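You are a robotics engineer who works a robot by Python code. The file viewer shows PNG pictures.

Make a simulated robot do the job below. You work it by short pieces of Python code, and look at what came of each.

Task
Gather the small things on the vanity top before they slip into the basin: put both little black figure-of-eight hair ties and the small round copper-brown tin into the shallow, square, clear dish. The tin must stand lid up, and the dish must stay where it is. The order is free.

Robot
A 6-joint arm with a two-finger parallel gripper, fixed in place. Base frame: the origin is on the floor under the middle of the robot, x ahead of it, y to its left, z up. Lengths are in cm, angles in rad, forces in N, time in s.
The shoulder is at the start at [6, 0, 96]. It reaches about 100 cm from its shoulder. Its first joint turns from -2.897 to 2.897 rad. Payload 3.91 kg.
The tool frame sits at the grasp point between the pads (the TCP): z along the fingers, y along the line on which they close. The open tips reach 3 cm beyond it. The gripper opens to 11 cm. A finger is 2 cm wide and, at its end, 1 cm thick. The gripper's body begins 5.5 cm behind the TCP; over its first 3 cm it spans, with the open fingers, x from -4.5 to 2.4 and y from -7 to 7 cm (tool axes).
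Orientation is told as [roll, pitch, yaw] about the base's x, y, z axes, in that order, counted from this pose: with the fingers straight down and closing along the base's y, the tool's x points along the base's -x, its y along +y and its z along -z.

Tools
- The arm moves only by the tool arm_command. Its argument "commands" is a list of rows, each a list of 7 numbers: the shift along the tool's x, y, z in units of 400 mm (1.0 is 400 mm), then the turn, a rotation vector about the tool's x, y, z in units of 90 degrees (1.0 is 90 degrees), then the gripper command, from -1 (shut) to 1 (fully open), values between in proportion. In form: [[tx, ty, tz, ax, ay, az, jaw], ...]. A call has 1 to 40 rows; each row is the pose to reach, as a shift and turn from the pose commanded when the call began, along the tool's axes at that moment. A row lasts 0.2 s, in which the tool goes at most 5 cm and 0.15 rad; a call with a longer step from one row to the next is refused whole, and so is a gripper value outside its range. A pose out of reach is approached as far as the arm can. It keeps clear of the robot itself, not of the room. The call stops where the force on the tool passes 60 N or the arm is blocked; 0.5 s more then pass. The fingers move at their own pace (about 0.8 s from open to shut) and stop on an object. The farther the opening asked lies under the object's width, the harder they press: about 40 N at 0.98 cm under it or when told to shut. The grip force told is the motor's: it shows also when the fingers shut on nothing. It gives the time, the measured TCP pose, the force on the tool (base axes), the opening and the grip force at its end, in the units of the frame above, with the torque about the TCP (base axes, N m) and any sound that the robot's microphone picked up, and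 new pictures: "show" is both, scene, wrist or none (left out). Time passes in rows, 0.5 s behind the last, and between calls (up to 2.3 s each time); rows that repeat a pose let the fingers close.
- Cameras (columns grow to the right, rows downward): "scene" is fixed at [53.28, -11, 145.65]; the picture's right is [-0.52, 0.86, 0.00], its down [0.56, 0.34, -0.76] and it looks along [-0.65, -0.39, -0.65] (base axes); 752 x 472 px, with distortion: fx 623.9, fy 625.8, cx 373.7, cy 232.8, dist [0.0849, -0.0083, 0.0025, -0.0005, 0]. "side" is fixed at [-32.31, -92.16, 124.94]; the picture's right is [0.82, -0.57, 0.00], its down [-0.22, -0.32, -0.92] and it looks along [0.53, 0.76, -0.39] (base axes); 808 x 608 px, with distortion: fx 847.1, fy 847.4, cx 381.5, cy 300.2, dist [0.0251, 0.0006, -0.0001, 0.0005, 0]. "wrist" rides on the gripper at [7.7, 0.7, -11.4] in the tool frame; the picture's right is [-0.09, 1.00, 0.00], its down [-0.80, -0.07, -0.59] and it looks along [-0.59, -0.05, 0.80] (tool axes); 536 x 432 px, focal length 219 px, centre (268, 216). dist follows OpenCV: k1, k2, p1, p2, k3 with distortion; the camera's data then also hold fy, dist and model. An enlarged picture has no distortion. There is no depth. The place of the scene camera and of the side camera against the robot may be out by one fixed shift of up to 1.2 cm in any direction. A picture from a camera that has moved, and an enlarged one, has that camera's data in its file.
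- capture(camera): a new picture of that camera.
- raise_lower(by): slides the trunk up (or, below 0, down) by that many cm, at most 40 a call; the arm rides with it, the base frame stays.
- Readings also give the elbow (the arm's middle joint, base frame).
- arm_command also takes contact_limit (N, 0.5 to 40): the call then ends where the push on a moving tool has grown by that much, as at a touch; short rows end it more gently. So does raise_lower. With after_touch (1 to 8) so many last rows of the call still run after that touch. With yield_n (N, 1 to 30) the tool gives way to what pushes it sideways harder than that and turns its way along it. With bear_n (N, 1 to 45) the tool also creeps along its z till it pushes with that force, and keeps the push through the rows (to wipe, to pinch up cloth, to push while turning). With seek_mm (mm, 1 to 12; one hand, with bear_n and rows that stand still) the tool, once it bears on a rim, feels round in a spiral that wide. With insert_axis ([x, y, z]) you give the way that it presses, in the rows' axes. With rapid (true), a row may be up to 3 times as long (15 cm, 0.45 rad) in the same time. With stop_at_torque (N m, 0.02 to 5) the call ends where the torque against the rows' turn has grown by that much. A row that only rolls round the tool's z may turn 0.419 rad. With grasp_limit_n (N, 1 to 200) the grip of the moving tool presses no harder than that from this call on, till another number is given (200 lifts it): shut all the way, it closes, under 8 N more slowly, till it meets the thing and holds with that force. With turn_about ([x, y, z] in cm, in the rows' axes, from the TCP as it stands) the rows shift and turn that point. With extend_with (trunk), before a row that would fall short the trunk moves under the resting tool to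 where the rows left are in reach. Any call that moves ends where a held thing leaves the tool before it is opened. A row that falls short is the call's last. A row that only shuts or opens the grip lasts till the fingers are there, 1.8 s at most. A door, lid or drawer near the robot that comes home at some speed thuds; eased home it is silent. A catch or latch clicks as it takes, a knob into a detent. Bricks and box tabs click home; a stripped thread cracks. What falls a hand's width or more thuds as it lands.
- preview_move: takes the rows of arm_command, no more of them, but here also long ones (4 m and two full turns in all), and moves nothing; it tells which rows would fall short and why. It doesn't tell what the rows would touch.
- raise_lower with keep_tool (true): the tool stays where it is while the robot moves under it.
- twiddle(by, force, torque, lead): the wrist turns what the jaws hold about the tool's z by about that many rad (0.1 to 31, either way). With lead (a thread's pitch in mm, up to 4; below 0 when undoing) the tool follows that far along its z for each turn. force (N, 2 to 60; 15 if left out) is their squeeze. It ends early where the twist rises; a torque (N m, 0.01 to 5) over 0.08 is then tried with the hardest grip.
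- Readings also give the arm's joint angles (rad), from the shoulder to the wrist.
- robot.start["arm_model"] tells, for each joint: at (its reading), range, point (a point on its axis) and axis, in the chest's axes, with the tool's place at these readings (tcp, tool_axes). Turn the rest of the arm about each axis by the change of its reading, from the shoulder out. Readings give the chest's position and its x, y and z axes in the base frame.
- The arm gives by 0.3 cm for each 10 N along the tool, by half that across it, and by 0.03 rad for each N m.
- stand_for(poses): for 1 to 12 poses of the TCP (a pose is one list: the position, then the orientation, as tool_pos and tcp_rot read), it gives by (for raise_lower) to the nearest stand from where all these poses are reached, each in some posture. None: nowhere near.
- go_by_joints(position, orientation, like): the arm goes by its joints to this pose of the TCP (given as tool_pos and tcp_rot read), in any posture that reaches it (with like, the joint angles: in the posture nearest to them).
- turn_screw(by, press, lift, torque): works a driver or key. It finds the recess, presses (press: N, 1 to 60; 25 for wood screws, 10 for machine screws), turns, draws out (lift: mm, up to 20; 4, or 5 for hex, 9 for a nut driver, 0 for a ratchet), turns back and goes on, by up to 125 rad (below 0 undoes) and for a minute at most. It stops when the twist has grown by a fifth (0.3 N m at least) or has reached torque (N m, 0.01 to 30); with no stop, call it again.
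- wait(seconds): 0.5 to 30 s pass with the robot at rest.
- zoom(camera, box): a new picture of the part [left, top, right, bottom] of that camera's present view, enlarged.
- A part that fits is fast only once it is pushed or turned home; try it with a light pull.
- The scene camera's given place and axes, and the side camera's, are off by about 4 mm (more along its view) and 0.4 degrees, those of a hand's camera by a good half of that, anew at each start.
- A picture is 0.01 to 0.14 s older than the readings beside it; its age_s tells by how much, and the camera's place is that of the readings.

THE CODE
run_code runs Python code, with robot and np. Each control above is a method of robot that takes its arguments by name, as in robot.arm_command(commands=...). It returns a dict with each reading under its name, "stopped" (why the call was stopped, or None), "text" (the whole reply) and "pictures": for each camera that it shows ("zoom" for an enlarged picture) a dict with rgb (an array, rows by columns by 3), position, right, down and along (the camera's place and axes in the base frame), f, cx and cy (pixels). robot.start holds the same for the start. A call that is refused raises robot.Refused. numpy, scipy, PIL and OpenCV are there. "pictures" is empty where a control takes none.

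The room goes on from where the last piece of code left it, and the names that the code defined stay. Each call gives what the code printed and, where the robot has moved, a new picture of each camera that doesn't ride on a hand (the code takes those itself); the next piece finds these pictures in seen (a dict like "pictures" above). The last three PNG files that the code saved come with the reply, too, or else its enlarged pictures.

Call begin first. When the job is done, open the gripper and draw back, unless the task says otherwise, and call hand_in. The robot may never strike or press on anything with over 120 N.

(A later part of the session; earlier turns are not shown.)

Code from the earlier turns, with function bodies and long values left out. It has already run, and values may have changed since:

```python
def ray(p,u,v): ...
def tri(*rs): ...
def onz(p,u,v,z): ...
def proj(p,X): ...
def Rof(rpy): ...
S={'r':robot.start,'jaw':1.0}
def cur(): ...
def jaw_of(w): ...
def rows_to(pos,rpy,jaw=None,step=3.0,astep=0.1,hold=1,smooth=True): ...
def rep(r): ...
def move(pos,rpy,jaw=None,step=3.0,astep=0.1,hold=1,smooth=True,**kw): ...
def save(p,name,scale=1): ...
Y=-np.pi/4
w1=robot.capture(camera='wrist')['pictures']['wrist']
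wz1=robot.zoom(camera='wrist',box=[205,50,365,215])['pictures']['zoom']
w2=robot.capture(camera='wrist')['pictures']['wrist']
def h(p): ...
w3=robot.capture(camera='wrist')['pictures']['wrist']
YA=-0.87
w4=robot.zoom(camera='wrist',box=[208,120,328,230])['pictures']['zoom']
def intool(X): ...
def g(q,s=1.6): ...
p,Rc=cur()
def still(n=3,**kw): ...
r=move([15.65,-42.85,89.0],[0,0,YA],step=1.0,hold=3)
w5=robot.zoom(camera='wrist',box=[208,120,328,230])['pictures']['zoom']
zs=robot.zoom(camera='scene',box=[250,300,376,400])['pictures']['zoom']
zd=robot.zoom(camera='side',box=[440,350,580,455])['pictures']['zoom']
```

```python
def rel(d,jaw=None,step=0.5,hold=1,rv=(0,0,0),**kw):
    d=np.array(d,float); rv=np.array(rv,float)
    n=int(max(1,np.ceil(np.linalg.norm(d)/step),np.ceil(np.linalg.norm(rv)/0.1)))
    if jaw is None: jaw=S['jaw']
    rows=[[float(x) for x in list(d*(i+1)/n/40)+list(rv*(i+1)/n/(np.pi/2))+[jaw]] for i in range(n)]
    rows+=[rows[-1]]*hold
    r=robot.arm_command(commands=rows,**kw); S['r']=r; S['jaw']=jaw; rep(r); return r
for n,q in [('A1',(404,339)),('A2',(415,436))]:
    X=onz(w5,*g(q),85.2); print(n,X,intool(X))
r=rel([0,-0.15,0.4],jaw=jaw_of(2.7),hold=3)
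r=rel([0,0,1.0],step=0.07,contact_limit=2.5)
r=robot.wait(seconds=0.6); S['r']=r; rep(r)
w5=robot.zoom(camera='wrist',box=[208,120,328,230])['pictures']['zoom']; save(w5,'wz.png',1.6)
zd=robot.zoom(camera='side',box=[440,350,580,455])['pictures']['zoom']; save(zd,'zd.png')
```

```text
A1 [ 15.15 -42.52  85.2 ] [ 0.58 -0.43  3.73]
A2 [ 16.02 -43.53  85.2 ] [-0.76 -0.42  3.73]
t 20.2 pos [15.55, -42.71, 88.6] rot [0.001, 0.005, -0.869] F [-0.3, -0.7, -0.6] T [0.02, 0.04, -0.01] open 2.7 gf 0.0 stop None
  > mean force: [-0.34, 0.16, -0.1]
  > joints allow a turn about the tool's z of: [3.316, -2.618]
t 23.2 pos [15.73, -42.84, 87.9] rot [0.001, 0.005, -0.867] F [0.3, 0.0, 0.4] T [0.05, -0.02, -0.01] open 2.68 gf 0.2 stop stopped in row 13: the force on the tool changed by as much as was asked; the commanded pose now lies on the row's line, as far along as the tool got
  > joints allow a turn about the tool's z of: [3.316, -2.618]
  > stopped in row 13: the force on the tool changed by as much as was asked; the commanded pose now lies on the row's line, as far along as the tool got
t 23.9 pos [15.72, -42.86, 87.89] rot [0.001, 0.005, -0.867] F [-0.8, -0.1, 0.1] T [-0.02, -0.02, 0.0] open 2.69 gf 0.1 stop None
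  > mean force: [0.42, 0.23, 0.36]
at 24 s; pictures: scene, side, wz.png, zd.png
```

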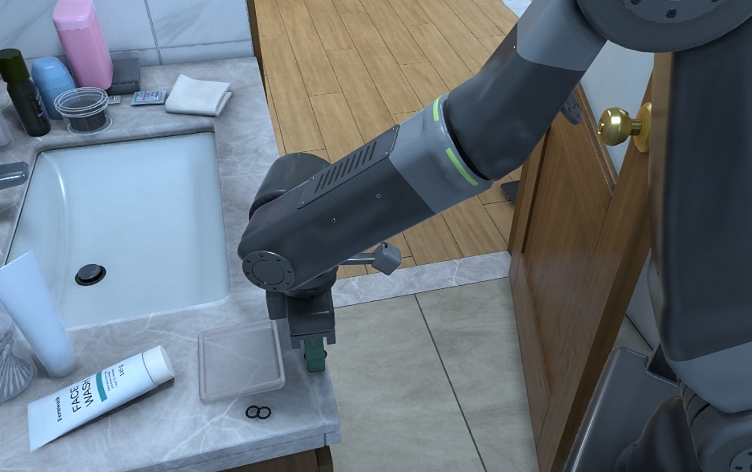

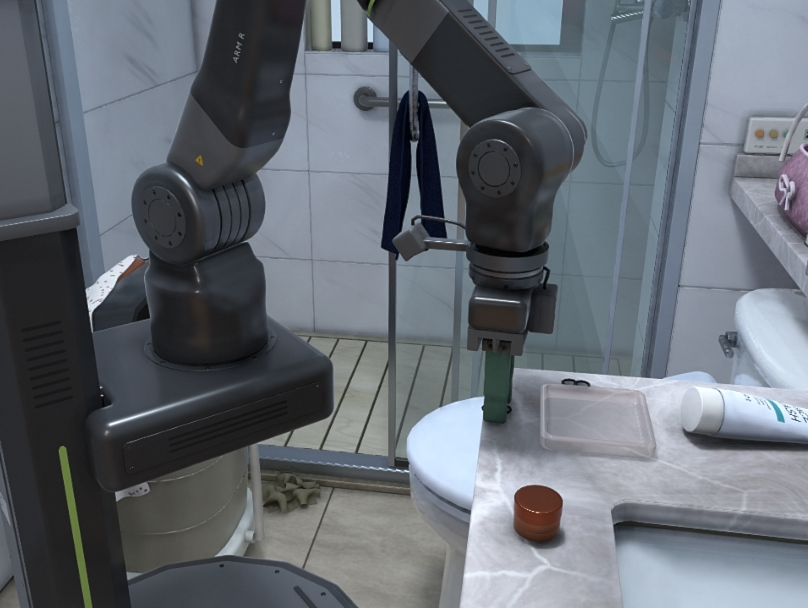

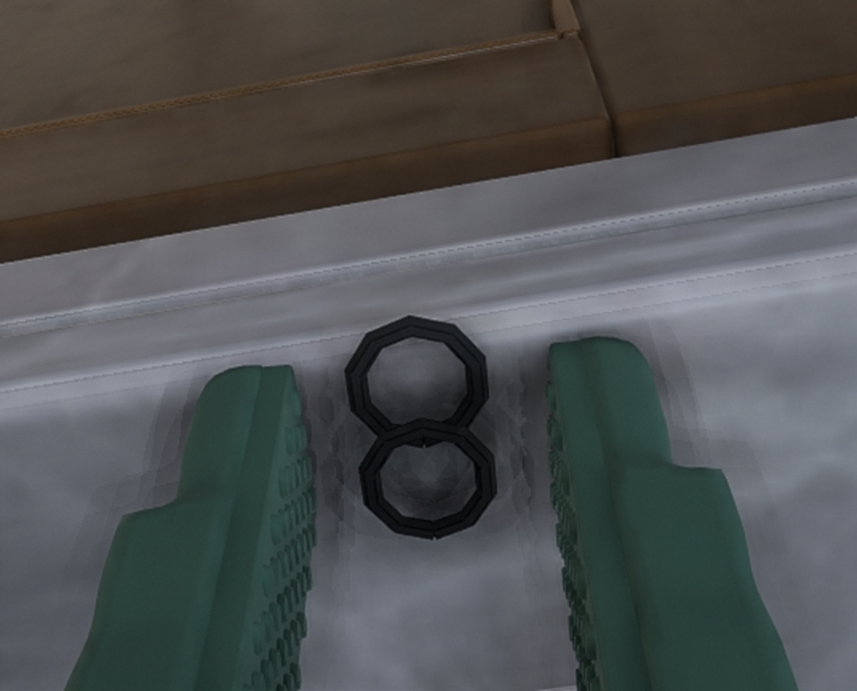

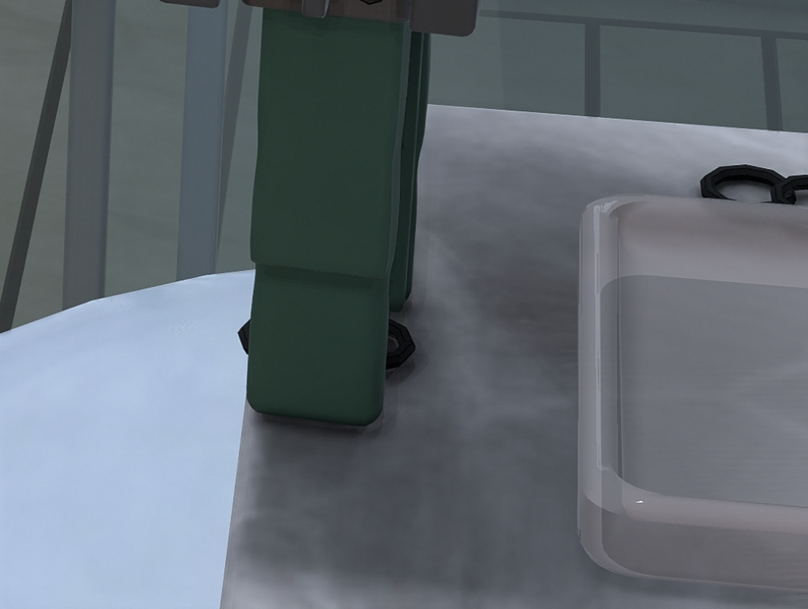

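```python
r=rel([0,0,-0.02],jaw=-1,hold=9,grasp_limit_n=7)
w5=robot.zoom(camera='wrist',box=[208,120,328,230])['pictures']['zoom']; save(w5,'wz.png',1.6)
```

```text
t 27.1 pos [15.58, -42.81, 87.91] rot [0.002, 0.006, -0.866] F [0.7, 0.5, 1.4] T [-0.03, 0.0, -0.01] open 1.56 gf 7.3 stop None
  > mean force: [0.33, -0.47, 1.75]
  > joints allow a turn about the tool's z of: [3.316, -2.618]
at 27 s; pictures: scene, side, wz.png
```

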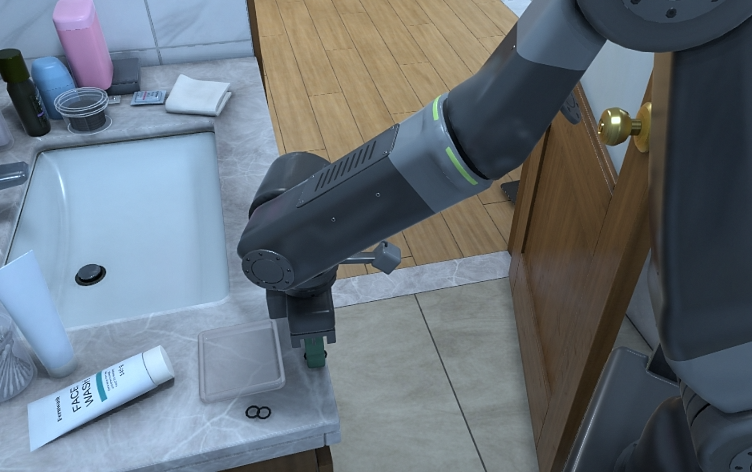

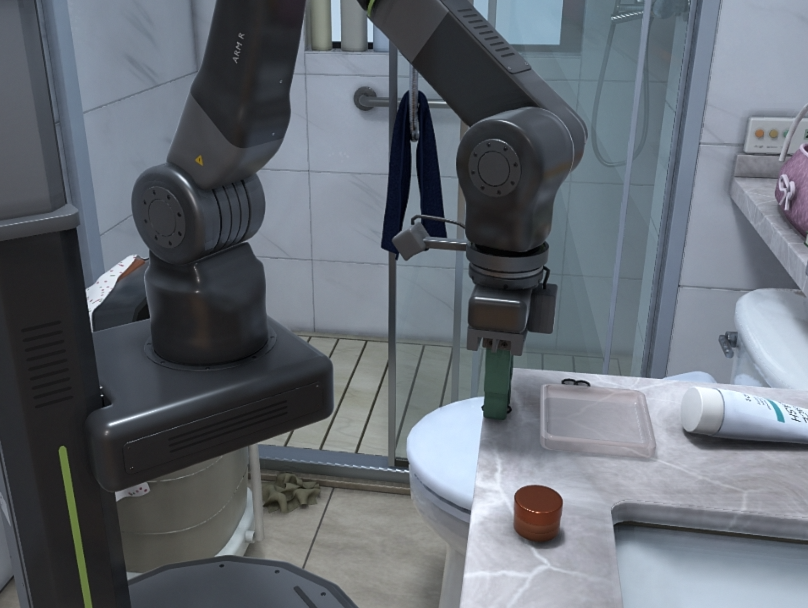

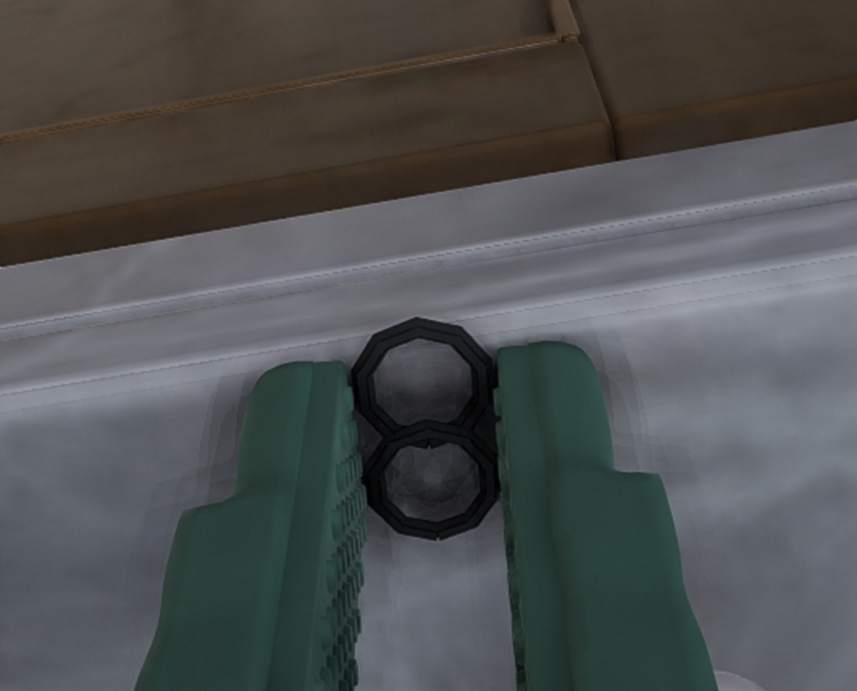

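```python
r=rel([0,0,-0.5],step=0.15,hold=0)
r=rel([-1.2,0,-2.5],step=0.5,hold=2)
w5=robot.zoom(camera='wrist',box=[208,120,328,230])['pictures']['zoom']; save(w5,'wz.png',1.6)
zd=robot.zoom(camera='side',box=[460,330,680,480])['pictures']['zoom']; save(zd,'zd.png')
# dish from the first wrist zoom
U=np.array([1,1,0])/2**.5; V=np.array([1,-1,0])/2**.5
for n,q,z in [('in TL',(107,228),85.3),('in TR',(306,212),85.3),('in BR',(306,371),85.3),('out T',(205,200),86.1),('out B',(228,397),86.1),('out L',(105,310),86.1),('out R',(322,295),86.1)]:
    X=onz(wz1,*q,z); print(n,X,round(X@U,2),round(X@V,2))
```

```text
t 28.1 pos [15.68, -42.73, 88.42] rot [0.002, 0.006, -0.866] F [-0.3, 0.3, -0.4] T [0.02, 0.01, 0.01] open 1.56 gf 6.8 stop None
  > joints allow a turn about the tool's z of: [3.316, -2.618]
t 29.8 pos [16.42, -43.7, 90.95] rot [0.002, 0.006, -0.866] F [-0.9, 1.0, -0.5] T [0.02, 0.03, 0.01] open 1.56 gf 6.9 stop None
  > mean force: [-0.01, -0.29, 0.19]
  > joints allow a turn about the tool's z of: [3.316, -2.618]
in TL [ 15.07 -50.33  85.3 ] -24.94 46.24
in TR [ 21.4  -44.08  85.3 ] -16.04 46.3
in BR [ 27.11 -49.8   85.3 ] -16.05 54.39
out T [ 17.57 -46.39  86.1 ] -20.38 45.22
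out B [ 24.7  -53.29  86.1 ] -20.21 55.15
out L [ 17.07 -53.33  86.1 ] -25.64 49.78
out R [ 24.4  -46.16  86.1 ] -15.39 49.89
at 30 s; pictures: scene, side, wz.png, zd.png
```

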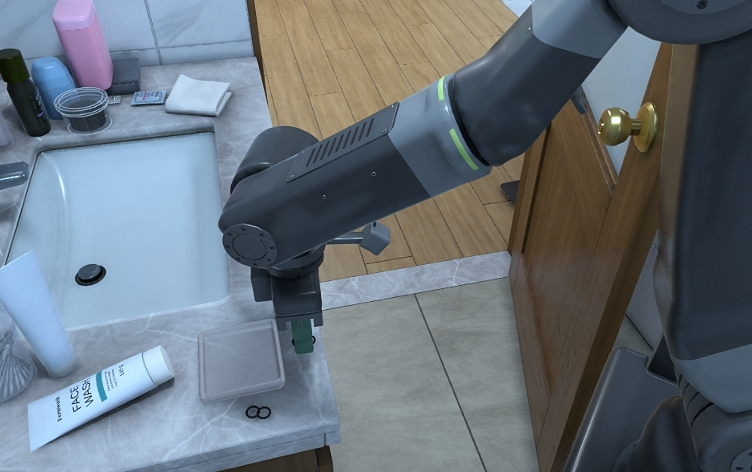

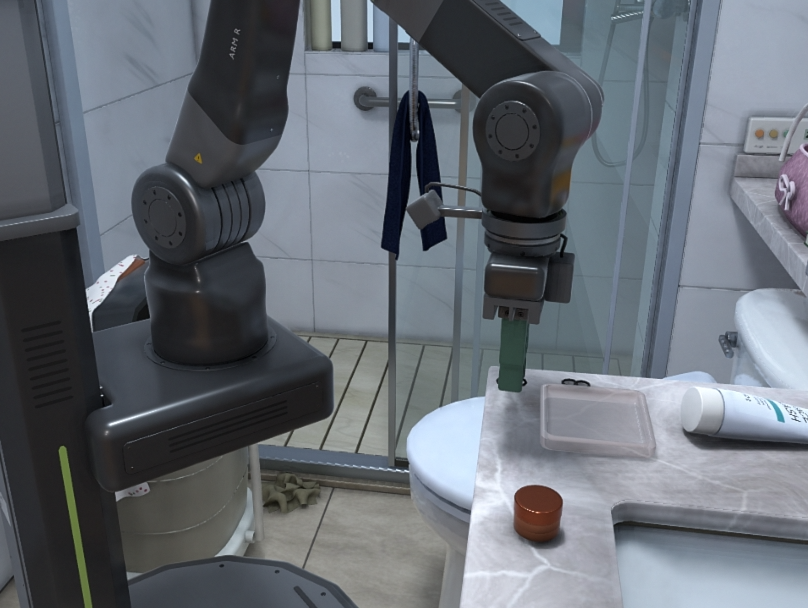

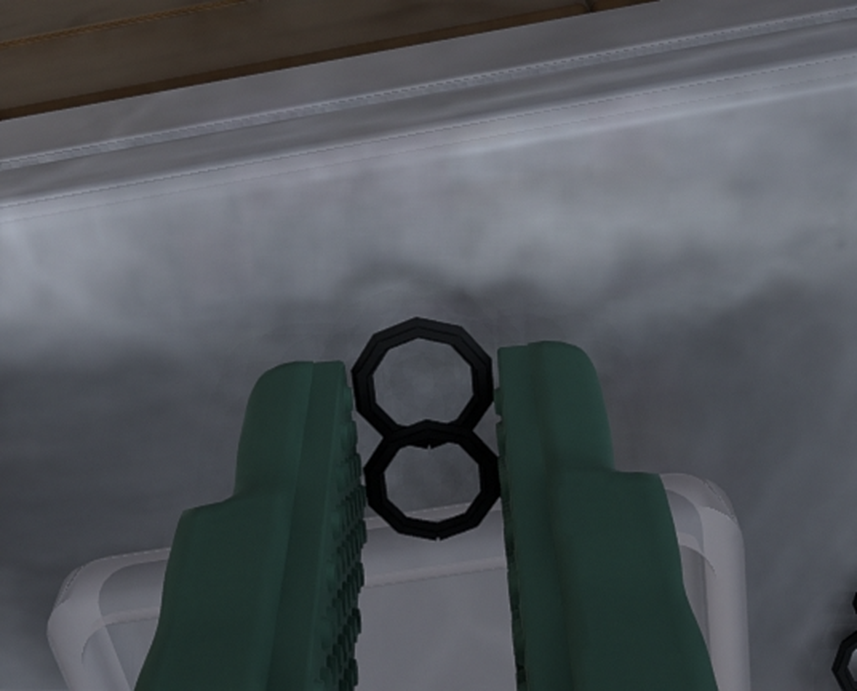

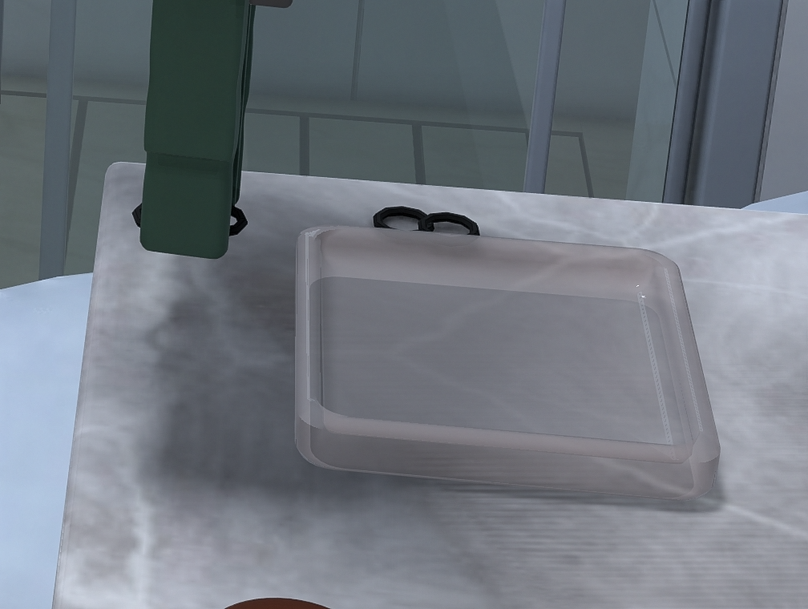

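```python
def uv(u,v,z): return U*u+V*v+np.array([0,0,z])
r=move(uv(-18.9,48.3,91.0),[0,0,Y],step=1.0,hold=3)
r=move(uv(-18.9,48.3,89.2),[0,0,Y],step=0.6,hold=2)
p,_=cur(); print(p@U,p@V)
w5=robot.zoom(camera='wrist',box=[178,110,358,255])['pictures']['zoom']; save(w5,'wz.png',1.6)
zd=robot.zoom(camera='side',box=[500,350,680,480])['pictures']['zoom']; save(zd,'zd.png')
```

```text
t 32.1 pos [20.65, -47.59, 90.9] rot [0.001, 0.0, -0.79] F [-0.1, 0.1, -0.9] T [0.04, 0.0, 0.01] open 1.56 gf 6.8 stop None
  > mean force: [0.33, 0.05, -0.02]
  > joints allow a turn about the tool's z of: [3.316, -2.618]
t 33.2 pos [20.93, -47.47, 89.32] rot [0.001, 0.0, -0.79] F [0.4, 0.3, 0.5] T [-0.01, -0.02, 0.0] open 1.56 gf 7.0 stop None
  > mean force: [-0.31, 0.11, 0.18]
  > joints allow a turn about the tool's z of: [3.316, -2.618]
-18.76661397269097 48.36610383315985
at 33 s; pictures: scene, side, wz.png, zd.png
```

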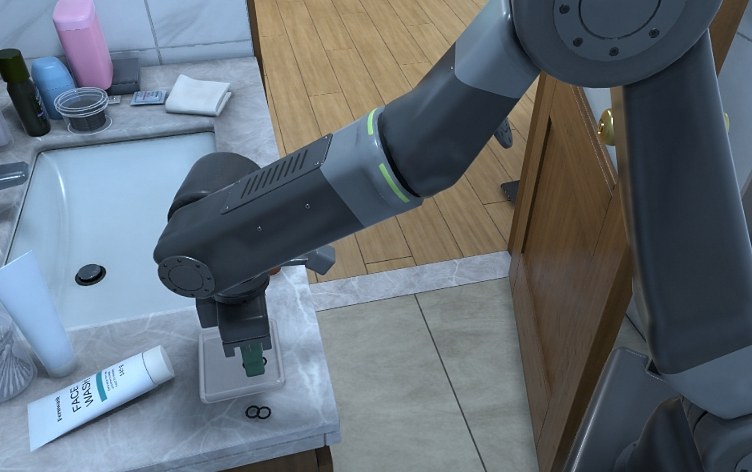

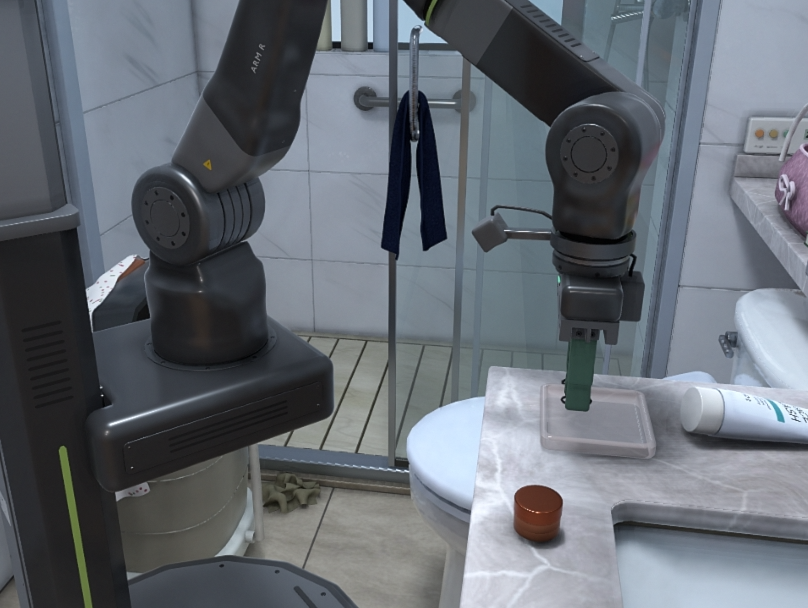

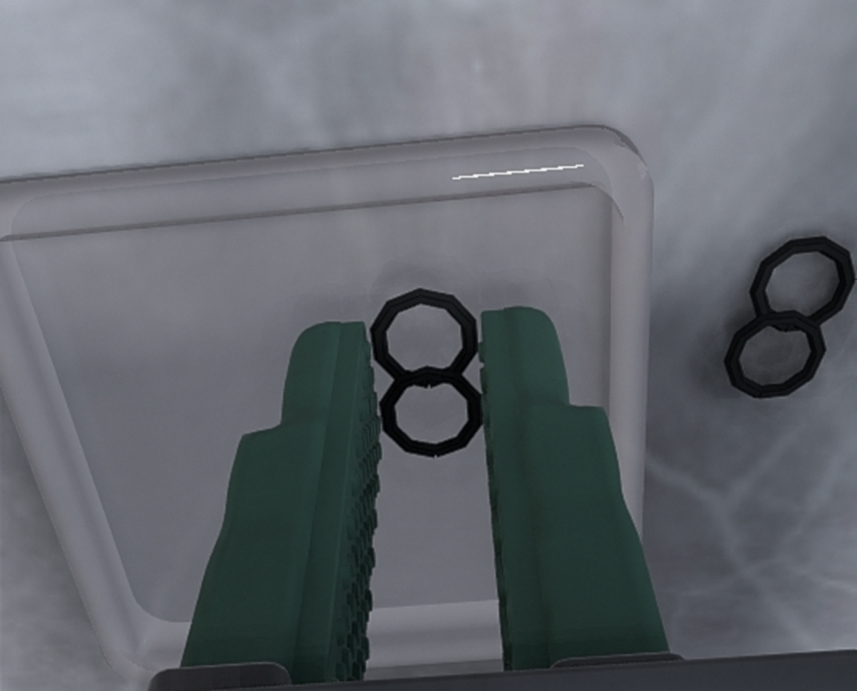

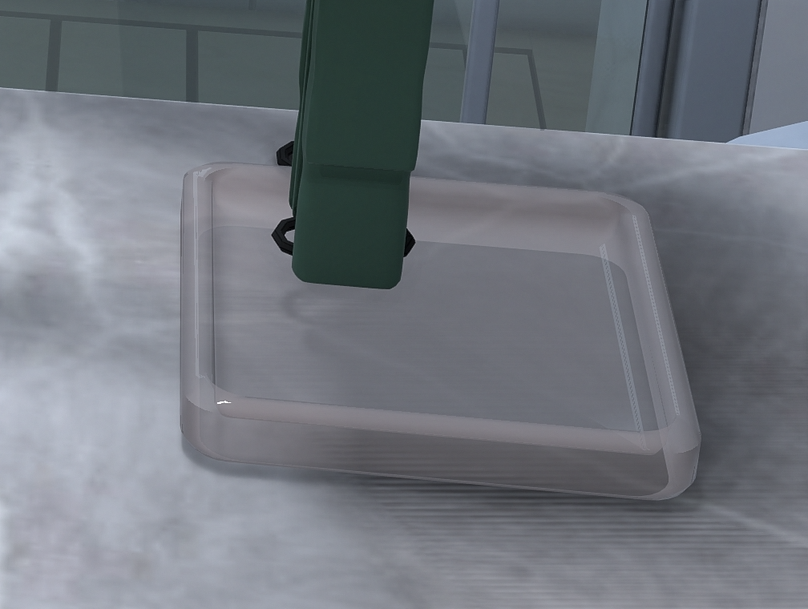

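```python
r=rel([0,0,1.5],step=0.07,contact_limit=2.5)
p,_=cur()
if p[2]<88.6:
    r=rel([0,0,-0.05],jaw=jaw_of(2.3),hold=5)
    r=rel([0,0,-0.6],step=0.2,hold=0)
    r=rel([0,0,-3.4],step=0.8,hold=2)
w5=robot.zoom(camera='wrist',box=[188,100,388,250])['pictures']['zoom']; save(w5,'wz.png',1.6)
zd=robot.zoom(camera='side',box=[500,350,680,480])['pictures']['zoom']; save(zd,'zd.png')
```

```text
t 35.9 pos [21.01, -47.65, 88.52] rot [0.001, 0.0, -0.79] F [0.7, 0.4, -0.1] T [0.0, -0.01, -0.04] open 1.56 gf 6.7 stop stopped in row 11: the force on the tool changed by as much as was asked; the commanded pose now lies on the row's line, as far along as the tool got
  > joints allow a turn about the tool's z of: [3.316, -2.618]
  > stopped in row 11: the force on the tool changed by as much as was asked; the commanded pose now lies on the row's line, as far along as the tool got
t 37.5 pos [20.93, -47.65, 88.68] rot [0.003, 0.001, -0.79] F [-0.5, -0.1, 0.2] T [0.01, -0.03, 0.01] open 2.25 gf 0.1 stop None
  > mean force: [-0.19, -0.18, 0.15]
  > joints allow a turn about the tool's z of: [3.316, -2.618]
t 38.4 pos [20.82, -47.62, 89.33] rot [0.001, 0.001, -0.79] F [0.2, -0.6, 0.4] T [0.0, -0.01, 0.0] open 2.25 gf 0.1 stop None
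  > joints allow a turn about the tool's z of: [3.316, -2.618]
t 39.8 pos [20.92, -47.52, 92.7] rot [0.003, 0.001, -0.79] F [0.4, -0.3, 0.7] T [-0.01, 0.01, -0.03] open 2.25 gf 0.0 stop None
  > mean force: [-0.42, 0.23, 0.07]
  > joints allow a turn about the tool's z of: [3.316, -2.618]
at 40 s; pictures: scene, side, wz.png, zd.png
```

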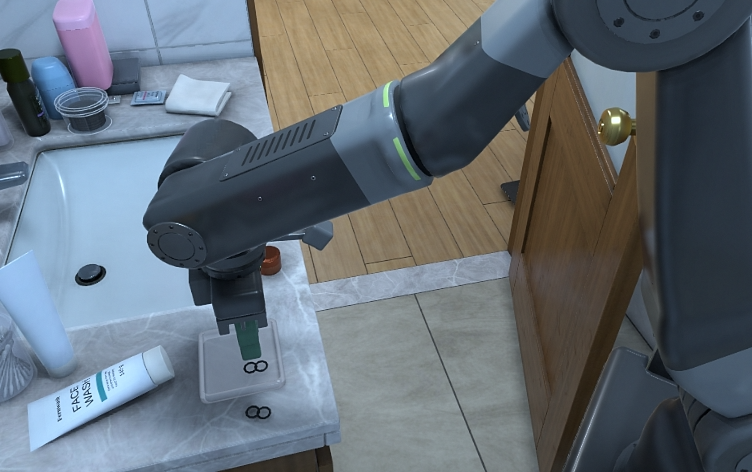

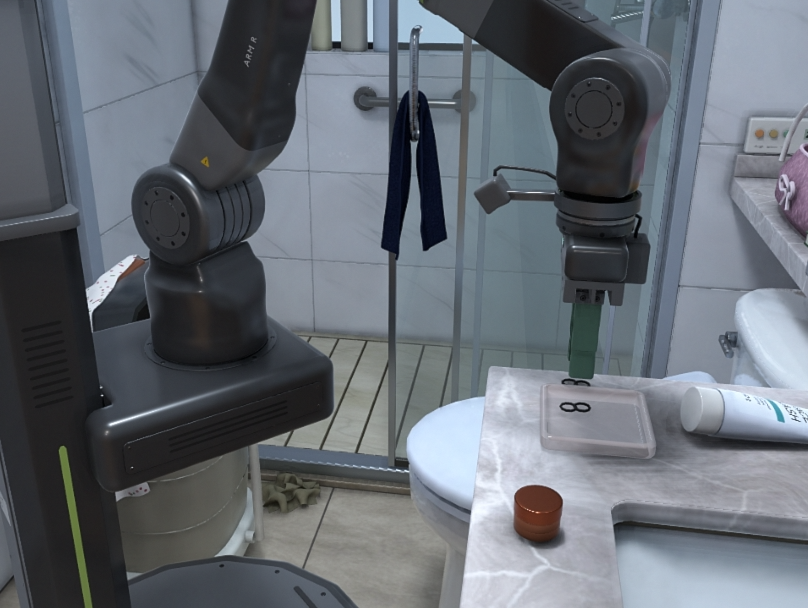

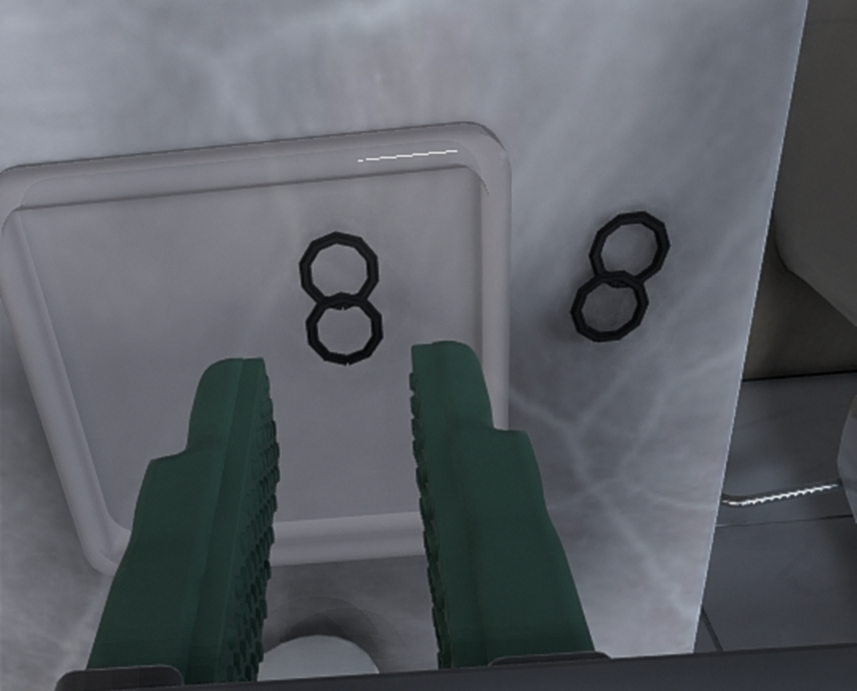

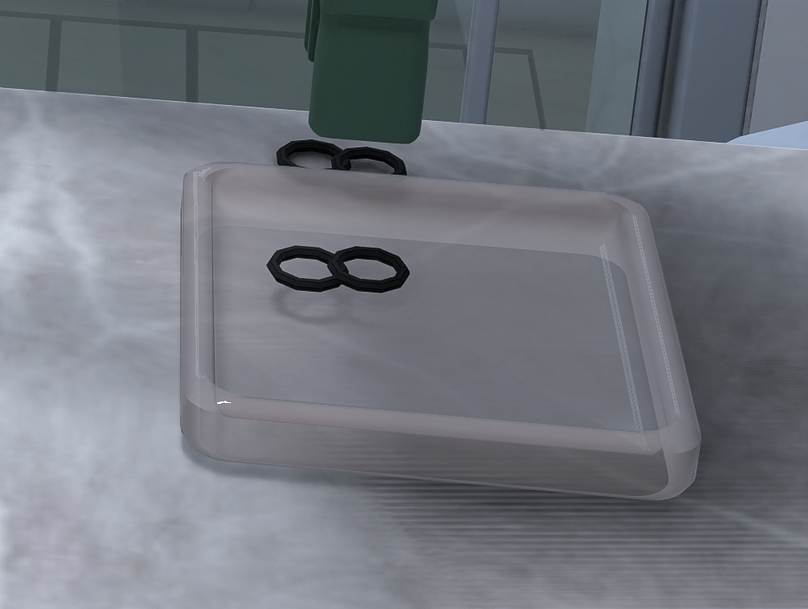

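```python
B1=onz(w5,*g((629,248)),85.2);B2=onz(w5,*g((609,306)),85.2)
Bc=(B1+B2)/2; d=B2-B1; YB=np.arctan2(d[1],d[0]); print(B1,B2,Bc,YB,Bc@U,Bc@V)
for q in [(511,200),(510,300),(509,400)]:
    X=onz(w5,*g(q),86.0); print(X@U,X@V)
r=move([Bc[0],Bc[1],92.5],[0,0,YB],step=1.5,jaw=jaw_of(2.4),hold=3)
r=move([Bc[0]+0.1,Bc[1]+0.1,89.8],[0,0,YB],step=0.8,hold=3)
w6=robot.zoom(camera='wrist',box=[208,120,328,230])['pictures']['zoom']; save(w6,'wz.png',1.6)
zs=robot.zoom(camera='scene',box=[195,345,321,445])['pictures']['zoom']; save(zs,'zs.png')
```

```text
[ 25.   -43.19  85.2 ] [ 25.66 -44.3   85.2 ] [ 25.33 -43.75  85.2 ] -1.033515008513554 -13.019388171036658 48.84636178528994
-15.422528970827312 46.74249003688047
-15.415931641207726 48.78193272422455
-15.408390771554691 51.11305339833066
t 41.7 pos [25.38, -43.85, 92.53] rot [-0.008, 0.001, -1.028] F [0.0, 0.0, -0.5] T [0.01, -0.02, 0.0] open 2.34 gf 0.1 stop None
  > mean force: [-0.08, -0.14, -0.17]
  > joints allow a turn about the tool's z of: [2.967, -2.967]
t 43.6 pos [25.41, -43.63, 89.71] rot [0.002, -0.004, -1.036] F [-0.3, 0.4, 0.1] T [0.0, -0.01, 0.02] open 2.34 gf 0.0 stop None
  > mean force: [0.23, -0.06, -0.06]
  > joints allow a turn about the tool's z of: [2.967, -2.967]
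at 44 s; pictures: scene, side, wz.png, zs.png
```

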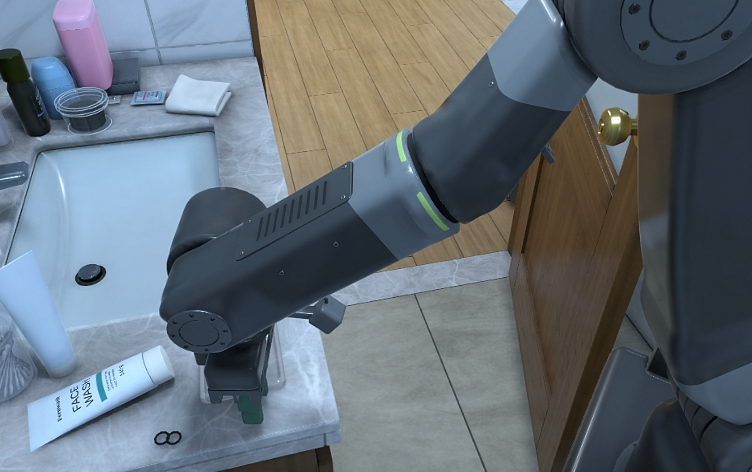

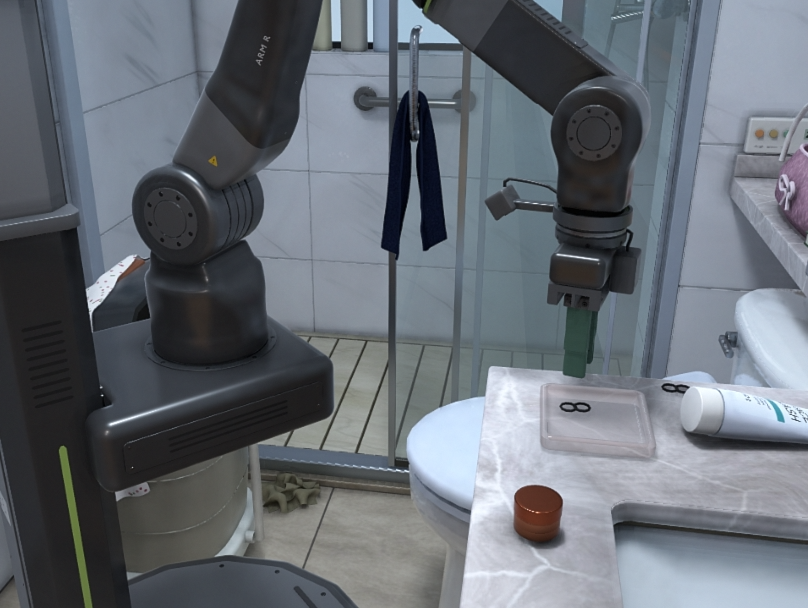

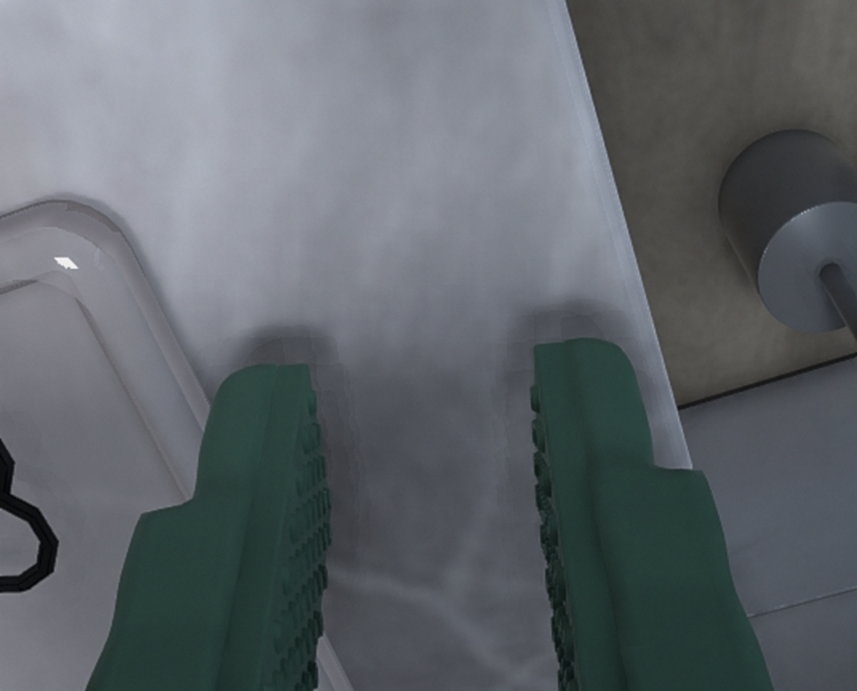

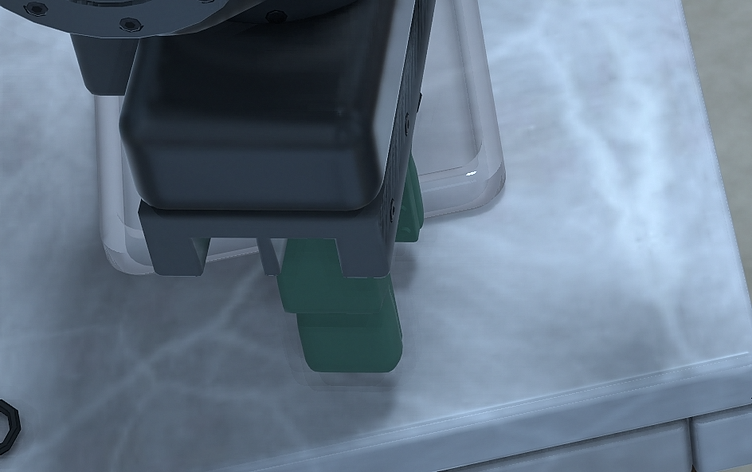

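```python
r=rel([0,0,-6],step=1.5,hold=2)
zs=robot.zoom(camera='scene',box=[90,345,290,472])['pictures']['zoom']; save(zs,'zs.png')
zd=robot.zoom(camera='side',box=[620,340,780,460])['pictures']['zoom']; save(zd,'zd.png')
w6=robot.capture(camera='wrist')['pictures']['wrist']; save(w6,'w.png',2)
sc=robot.start['pictures']['scene']; sd=robot.start['pictures']['side']
print(tri(ray(sc,168,437),ray(sd,675,387)))
```

```text
t 45.0 pos [25.44, -43.34, 95.81] rot [0.002, -0.004, -1.036] F [-0.7, -0.2, 0.4] T [-0.02, 0.0, -0.04] open 2.34 gf 0.1 stop None
  > mean force: [-0.16, -0.02, 0.03]
  > joints allow a turn about the tool's z of: [2.967, -2.967]
(array([ 32.51, -48.9 ,  85.49]), [0.11, 0.11])
at 45 s; pictures: scene, side, zs.png, zd.png, w.png
```

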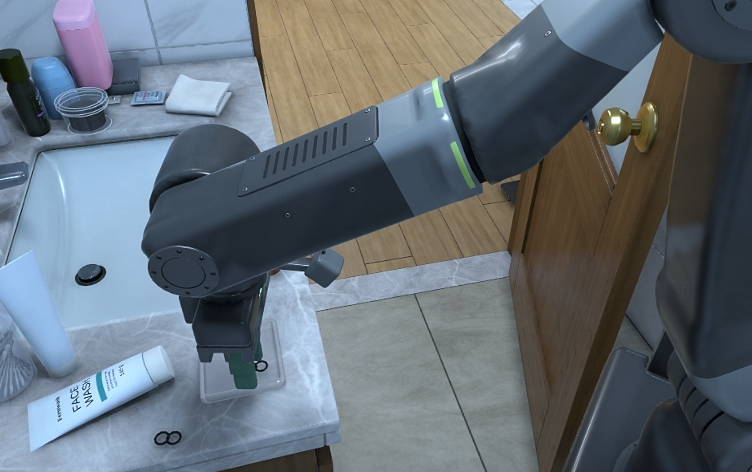

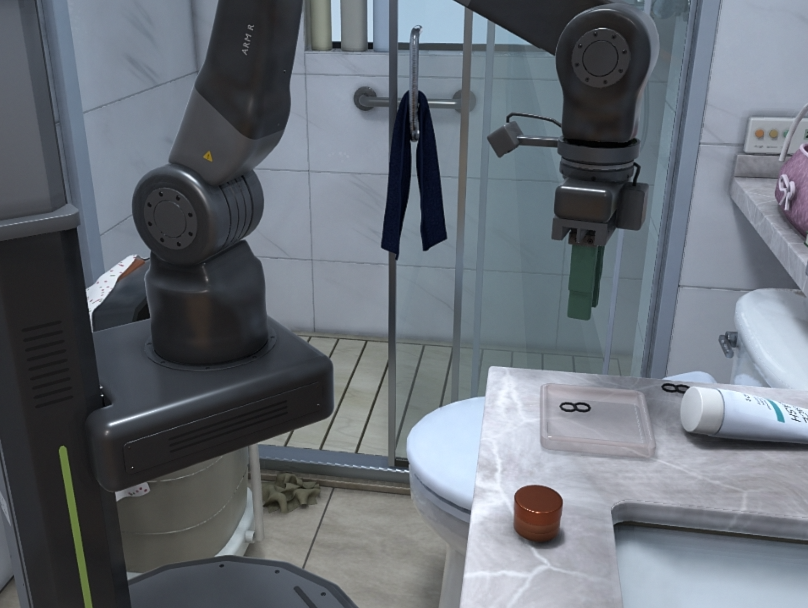

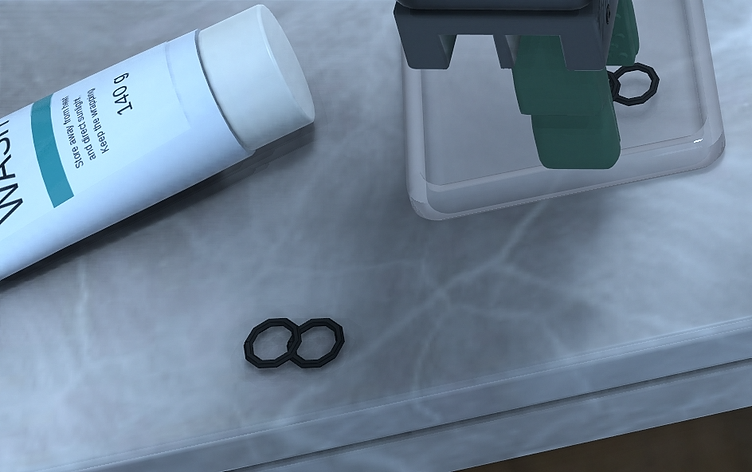

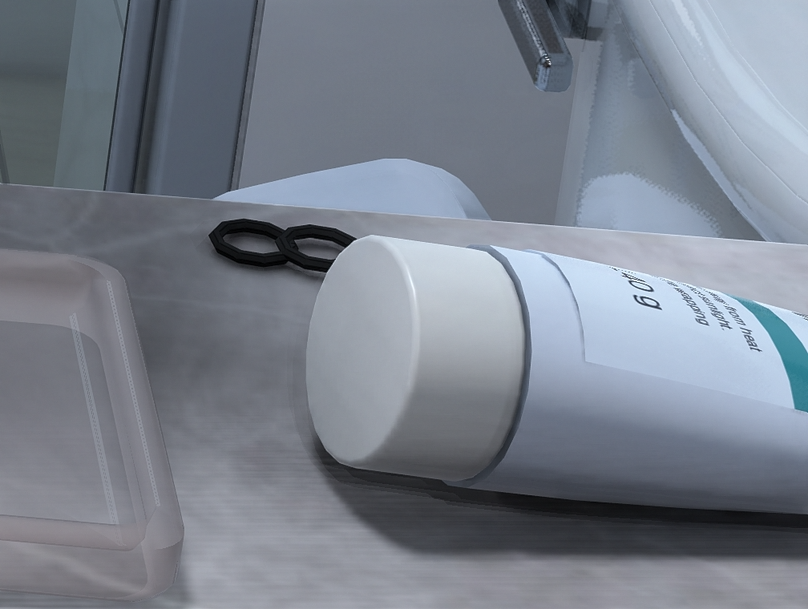

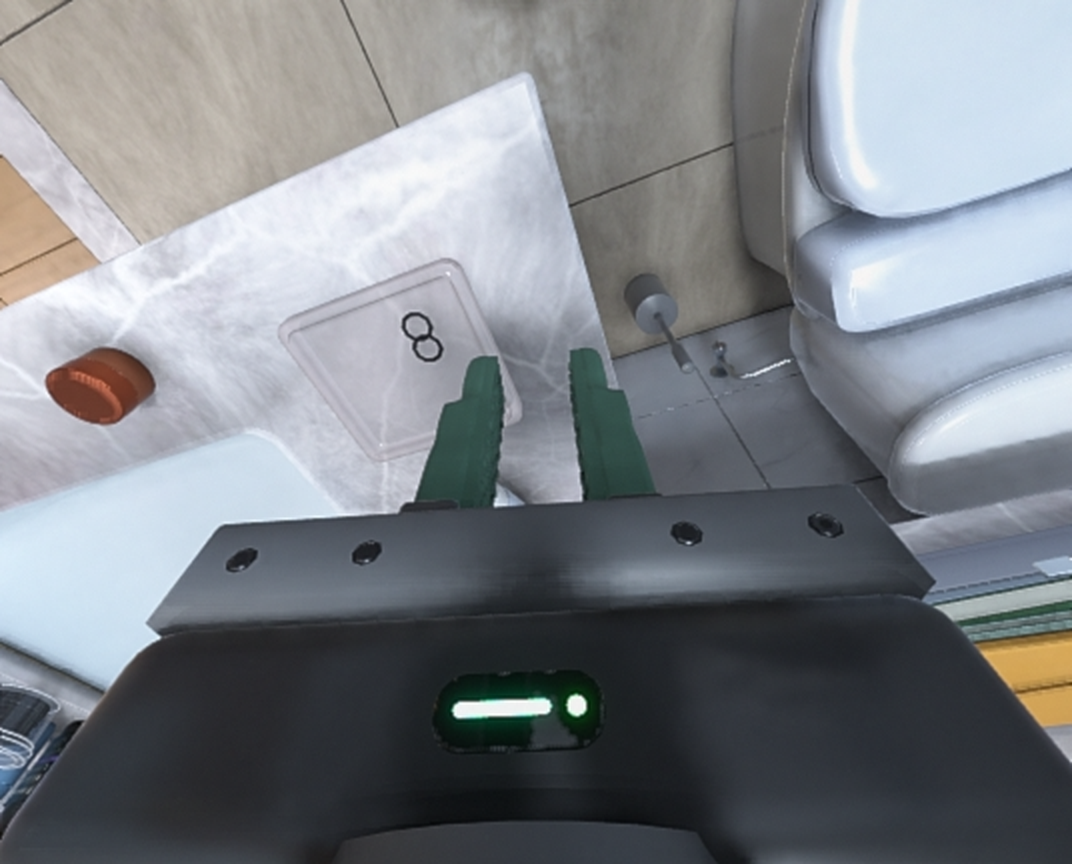

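```python
off=np.array([0,-1.03,0])
B1=onz(zs,319,342,85.35)+off;B2=onz(zs,270,343,85.35)+off
Bc=(B1+B2)/2; d=B2-B1; YB=np.arctan2(d[1],d[0]); print(B1,B2,Bc,YB)
print('upright tube base',onz(sc,62,368,85.5)+off,'glass',onz(sc,10,385,85.5)+off,'lying tube near side',onz(zs,160,205,86.5)+off)
r=move([Bc[0],Bc[1],94],[0,0,YB],step=1.5,jaw=jaw_of(2.9),hold=3)
r=move([Bc[0],Bc[1],90.2],[0,0,YB],step=0.8,hold=3)
w6=robot.zoom(camera='wrist',box=[208,120,328,230])['pictures']['zoom']; save(w6,'wz.png',1.6)
```

```text
[ 32.23 -49.44  85.35] [ 32.98 -50.63  85.35] [ 32.6  -50.04  85.35] -1.0044798129490702
upright tube base [ 32.22 -67.11  85.5 ] glass [ 36.58 -70.07  85.5 ] lying tube near side [ 31.73 -56.06  86.5 ]
t 48.1 pos [32.67, -50.22, 93.82] rot [0.003, 0.003, -1.008] F [0.5, -0.3, -0.5] T [0.0, 0.02, 0.0] open 2.95 gf 0.0 stop None
  > mean force: [-0.07, -0.05, -0.27]
  > joints allow a turn about the tool's z of: [2.967, -2.967]
t 50.2 pos [32.49, -50.0, 90.17] rot [0.001, -0.004, -0.999] F [0.6, -0.6, 0.7] T [0.04, 0.0, 0.01] open 2.95 gf 0.1 stop None
  > mean force: [0.05, -0.01, 0.02]
  > joints allow a turn about the tool's z of: [2.967, -2.967]
at 50 s; pictures: scene, side, wz.png
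```

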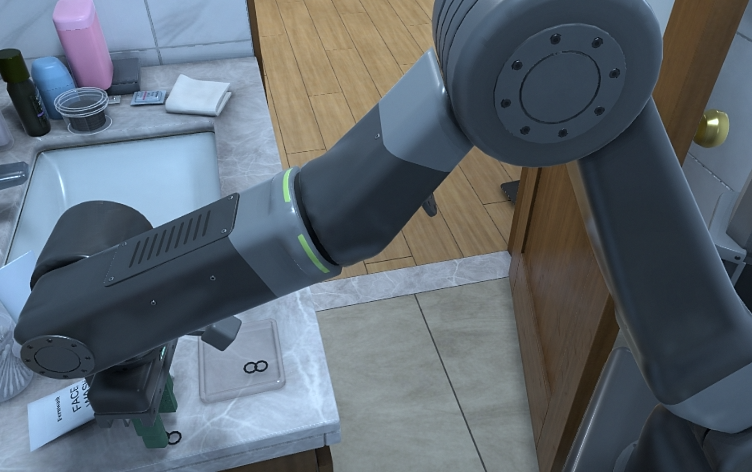

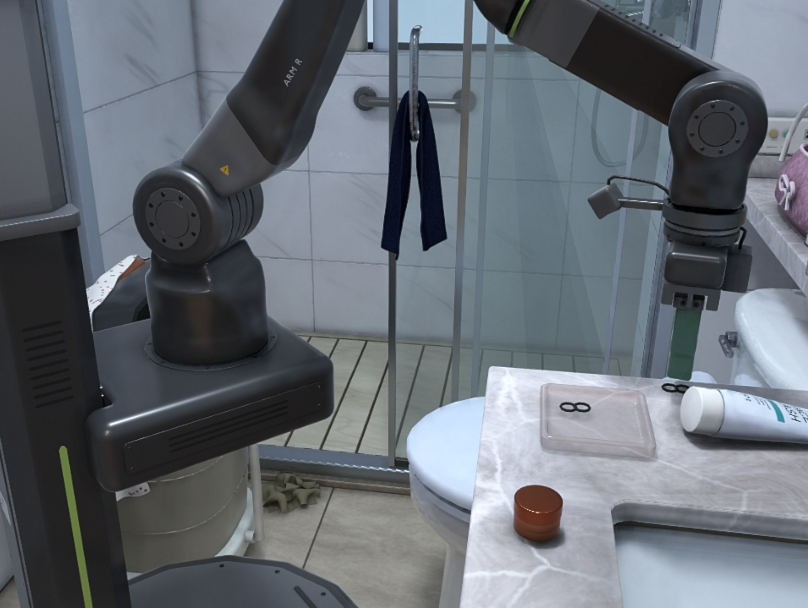

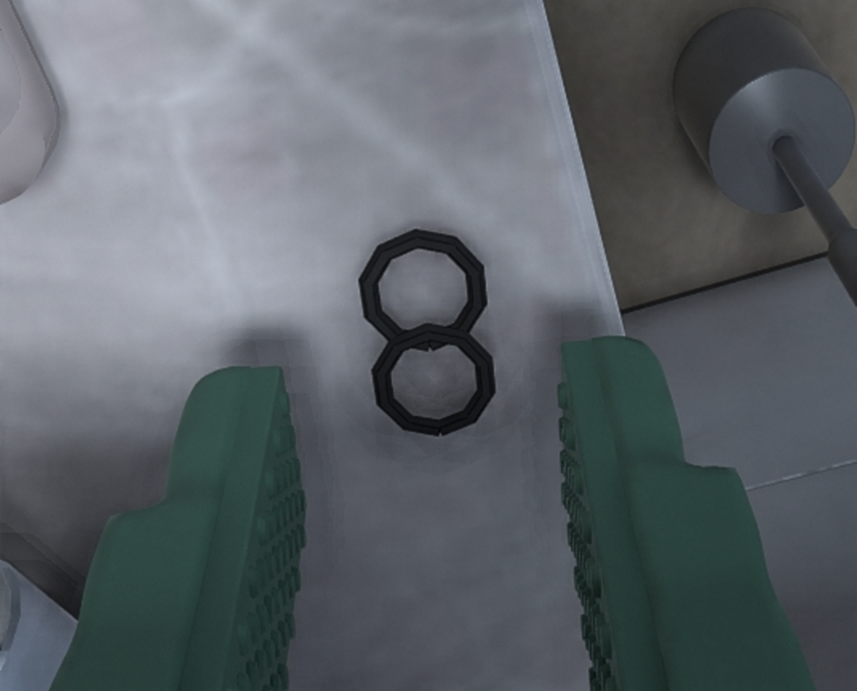

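```python
T=[]
for n,q in [('B1',(423,289)),('B2',(434,380))]:
    X=onz(w6,*g(q),85.2); print(n,X,intool(X)); T.append(intool(X))
c=(T[0]+T[1])/2; dx=c[0]+0.15; dy=c[1]+0.15; print(dx,dy)
r=rel([dx,dy,1.6],step=0.5,hold=2)
r=rel([0,0,1.0],step=0.07,contact_limit=2.5)
w6=robot.zoom(camera='wrist',box=[208,120,328,230])['pictures']['zoom']; save(w6,'wz.png',1.6)
```

```text
B1 [ 32.1  -49.54  85.2 ] [ 0.62 -0.08  4.97]
B2 [ 32.83 -50.61  85.2 ] [-0.68 -0.05  4.97]
0.12229131044340649 0.08067825767749158
t 51.5 pos [32.48, -49.88, 88.81] rot [0.001, -0.004, -0.999] F [0.7, 0.1, 0.5] T [-0.01, 0.02, -0.02] open 2.95 gf 0.0 stop None
  > mean force: [0.18, 0.34, -0.3]
  > joints allow a turn about the tool's z of: [2.967, -2.967]
t 55.0 pos [32.41, -49.93, 87.97] rot [0.001, -0.004, -0.999] F [0.0, 0.3, -0.2] T [0.0, 0.0, 0.03] open 2.95 gf 0.1 stop stopped in row 15: the force on the tool changed by as much as was asked; the commanded pose now lies on the row's line, as far along as the tool got
  > joints allow a turn about the tool's z of: [2.967, -2.967]
  > stopped in row 15: the force on the tool changed by as much as was asked; the commanded pose now lies on the row's line, as far along as the tool got
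at 55 s; pictures: scene, side, wz.png
```

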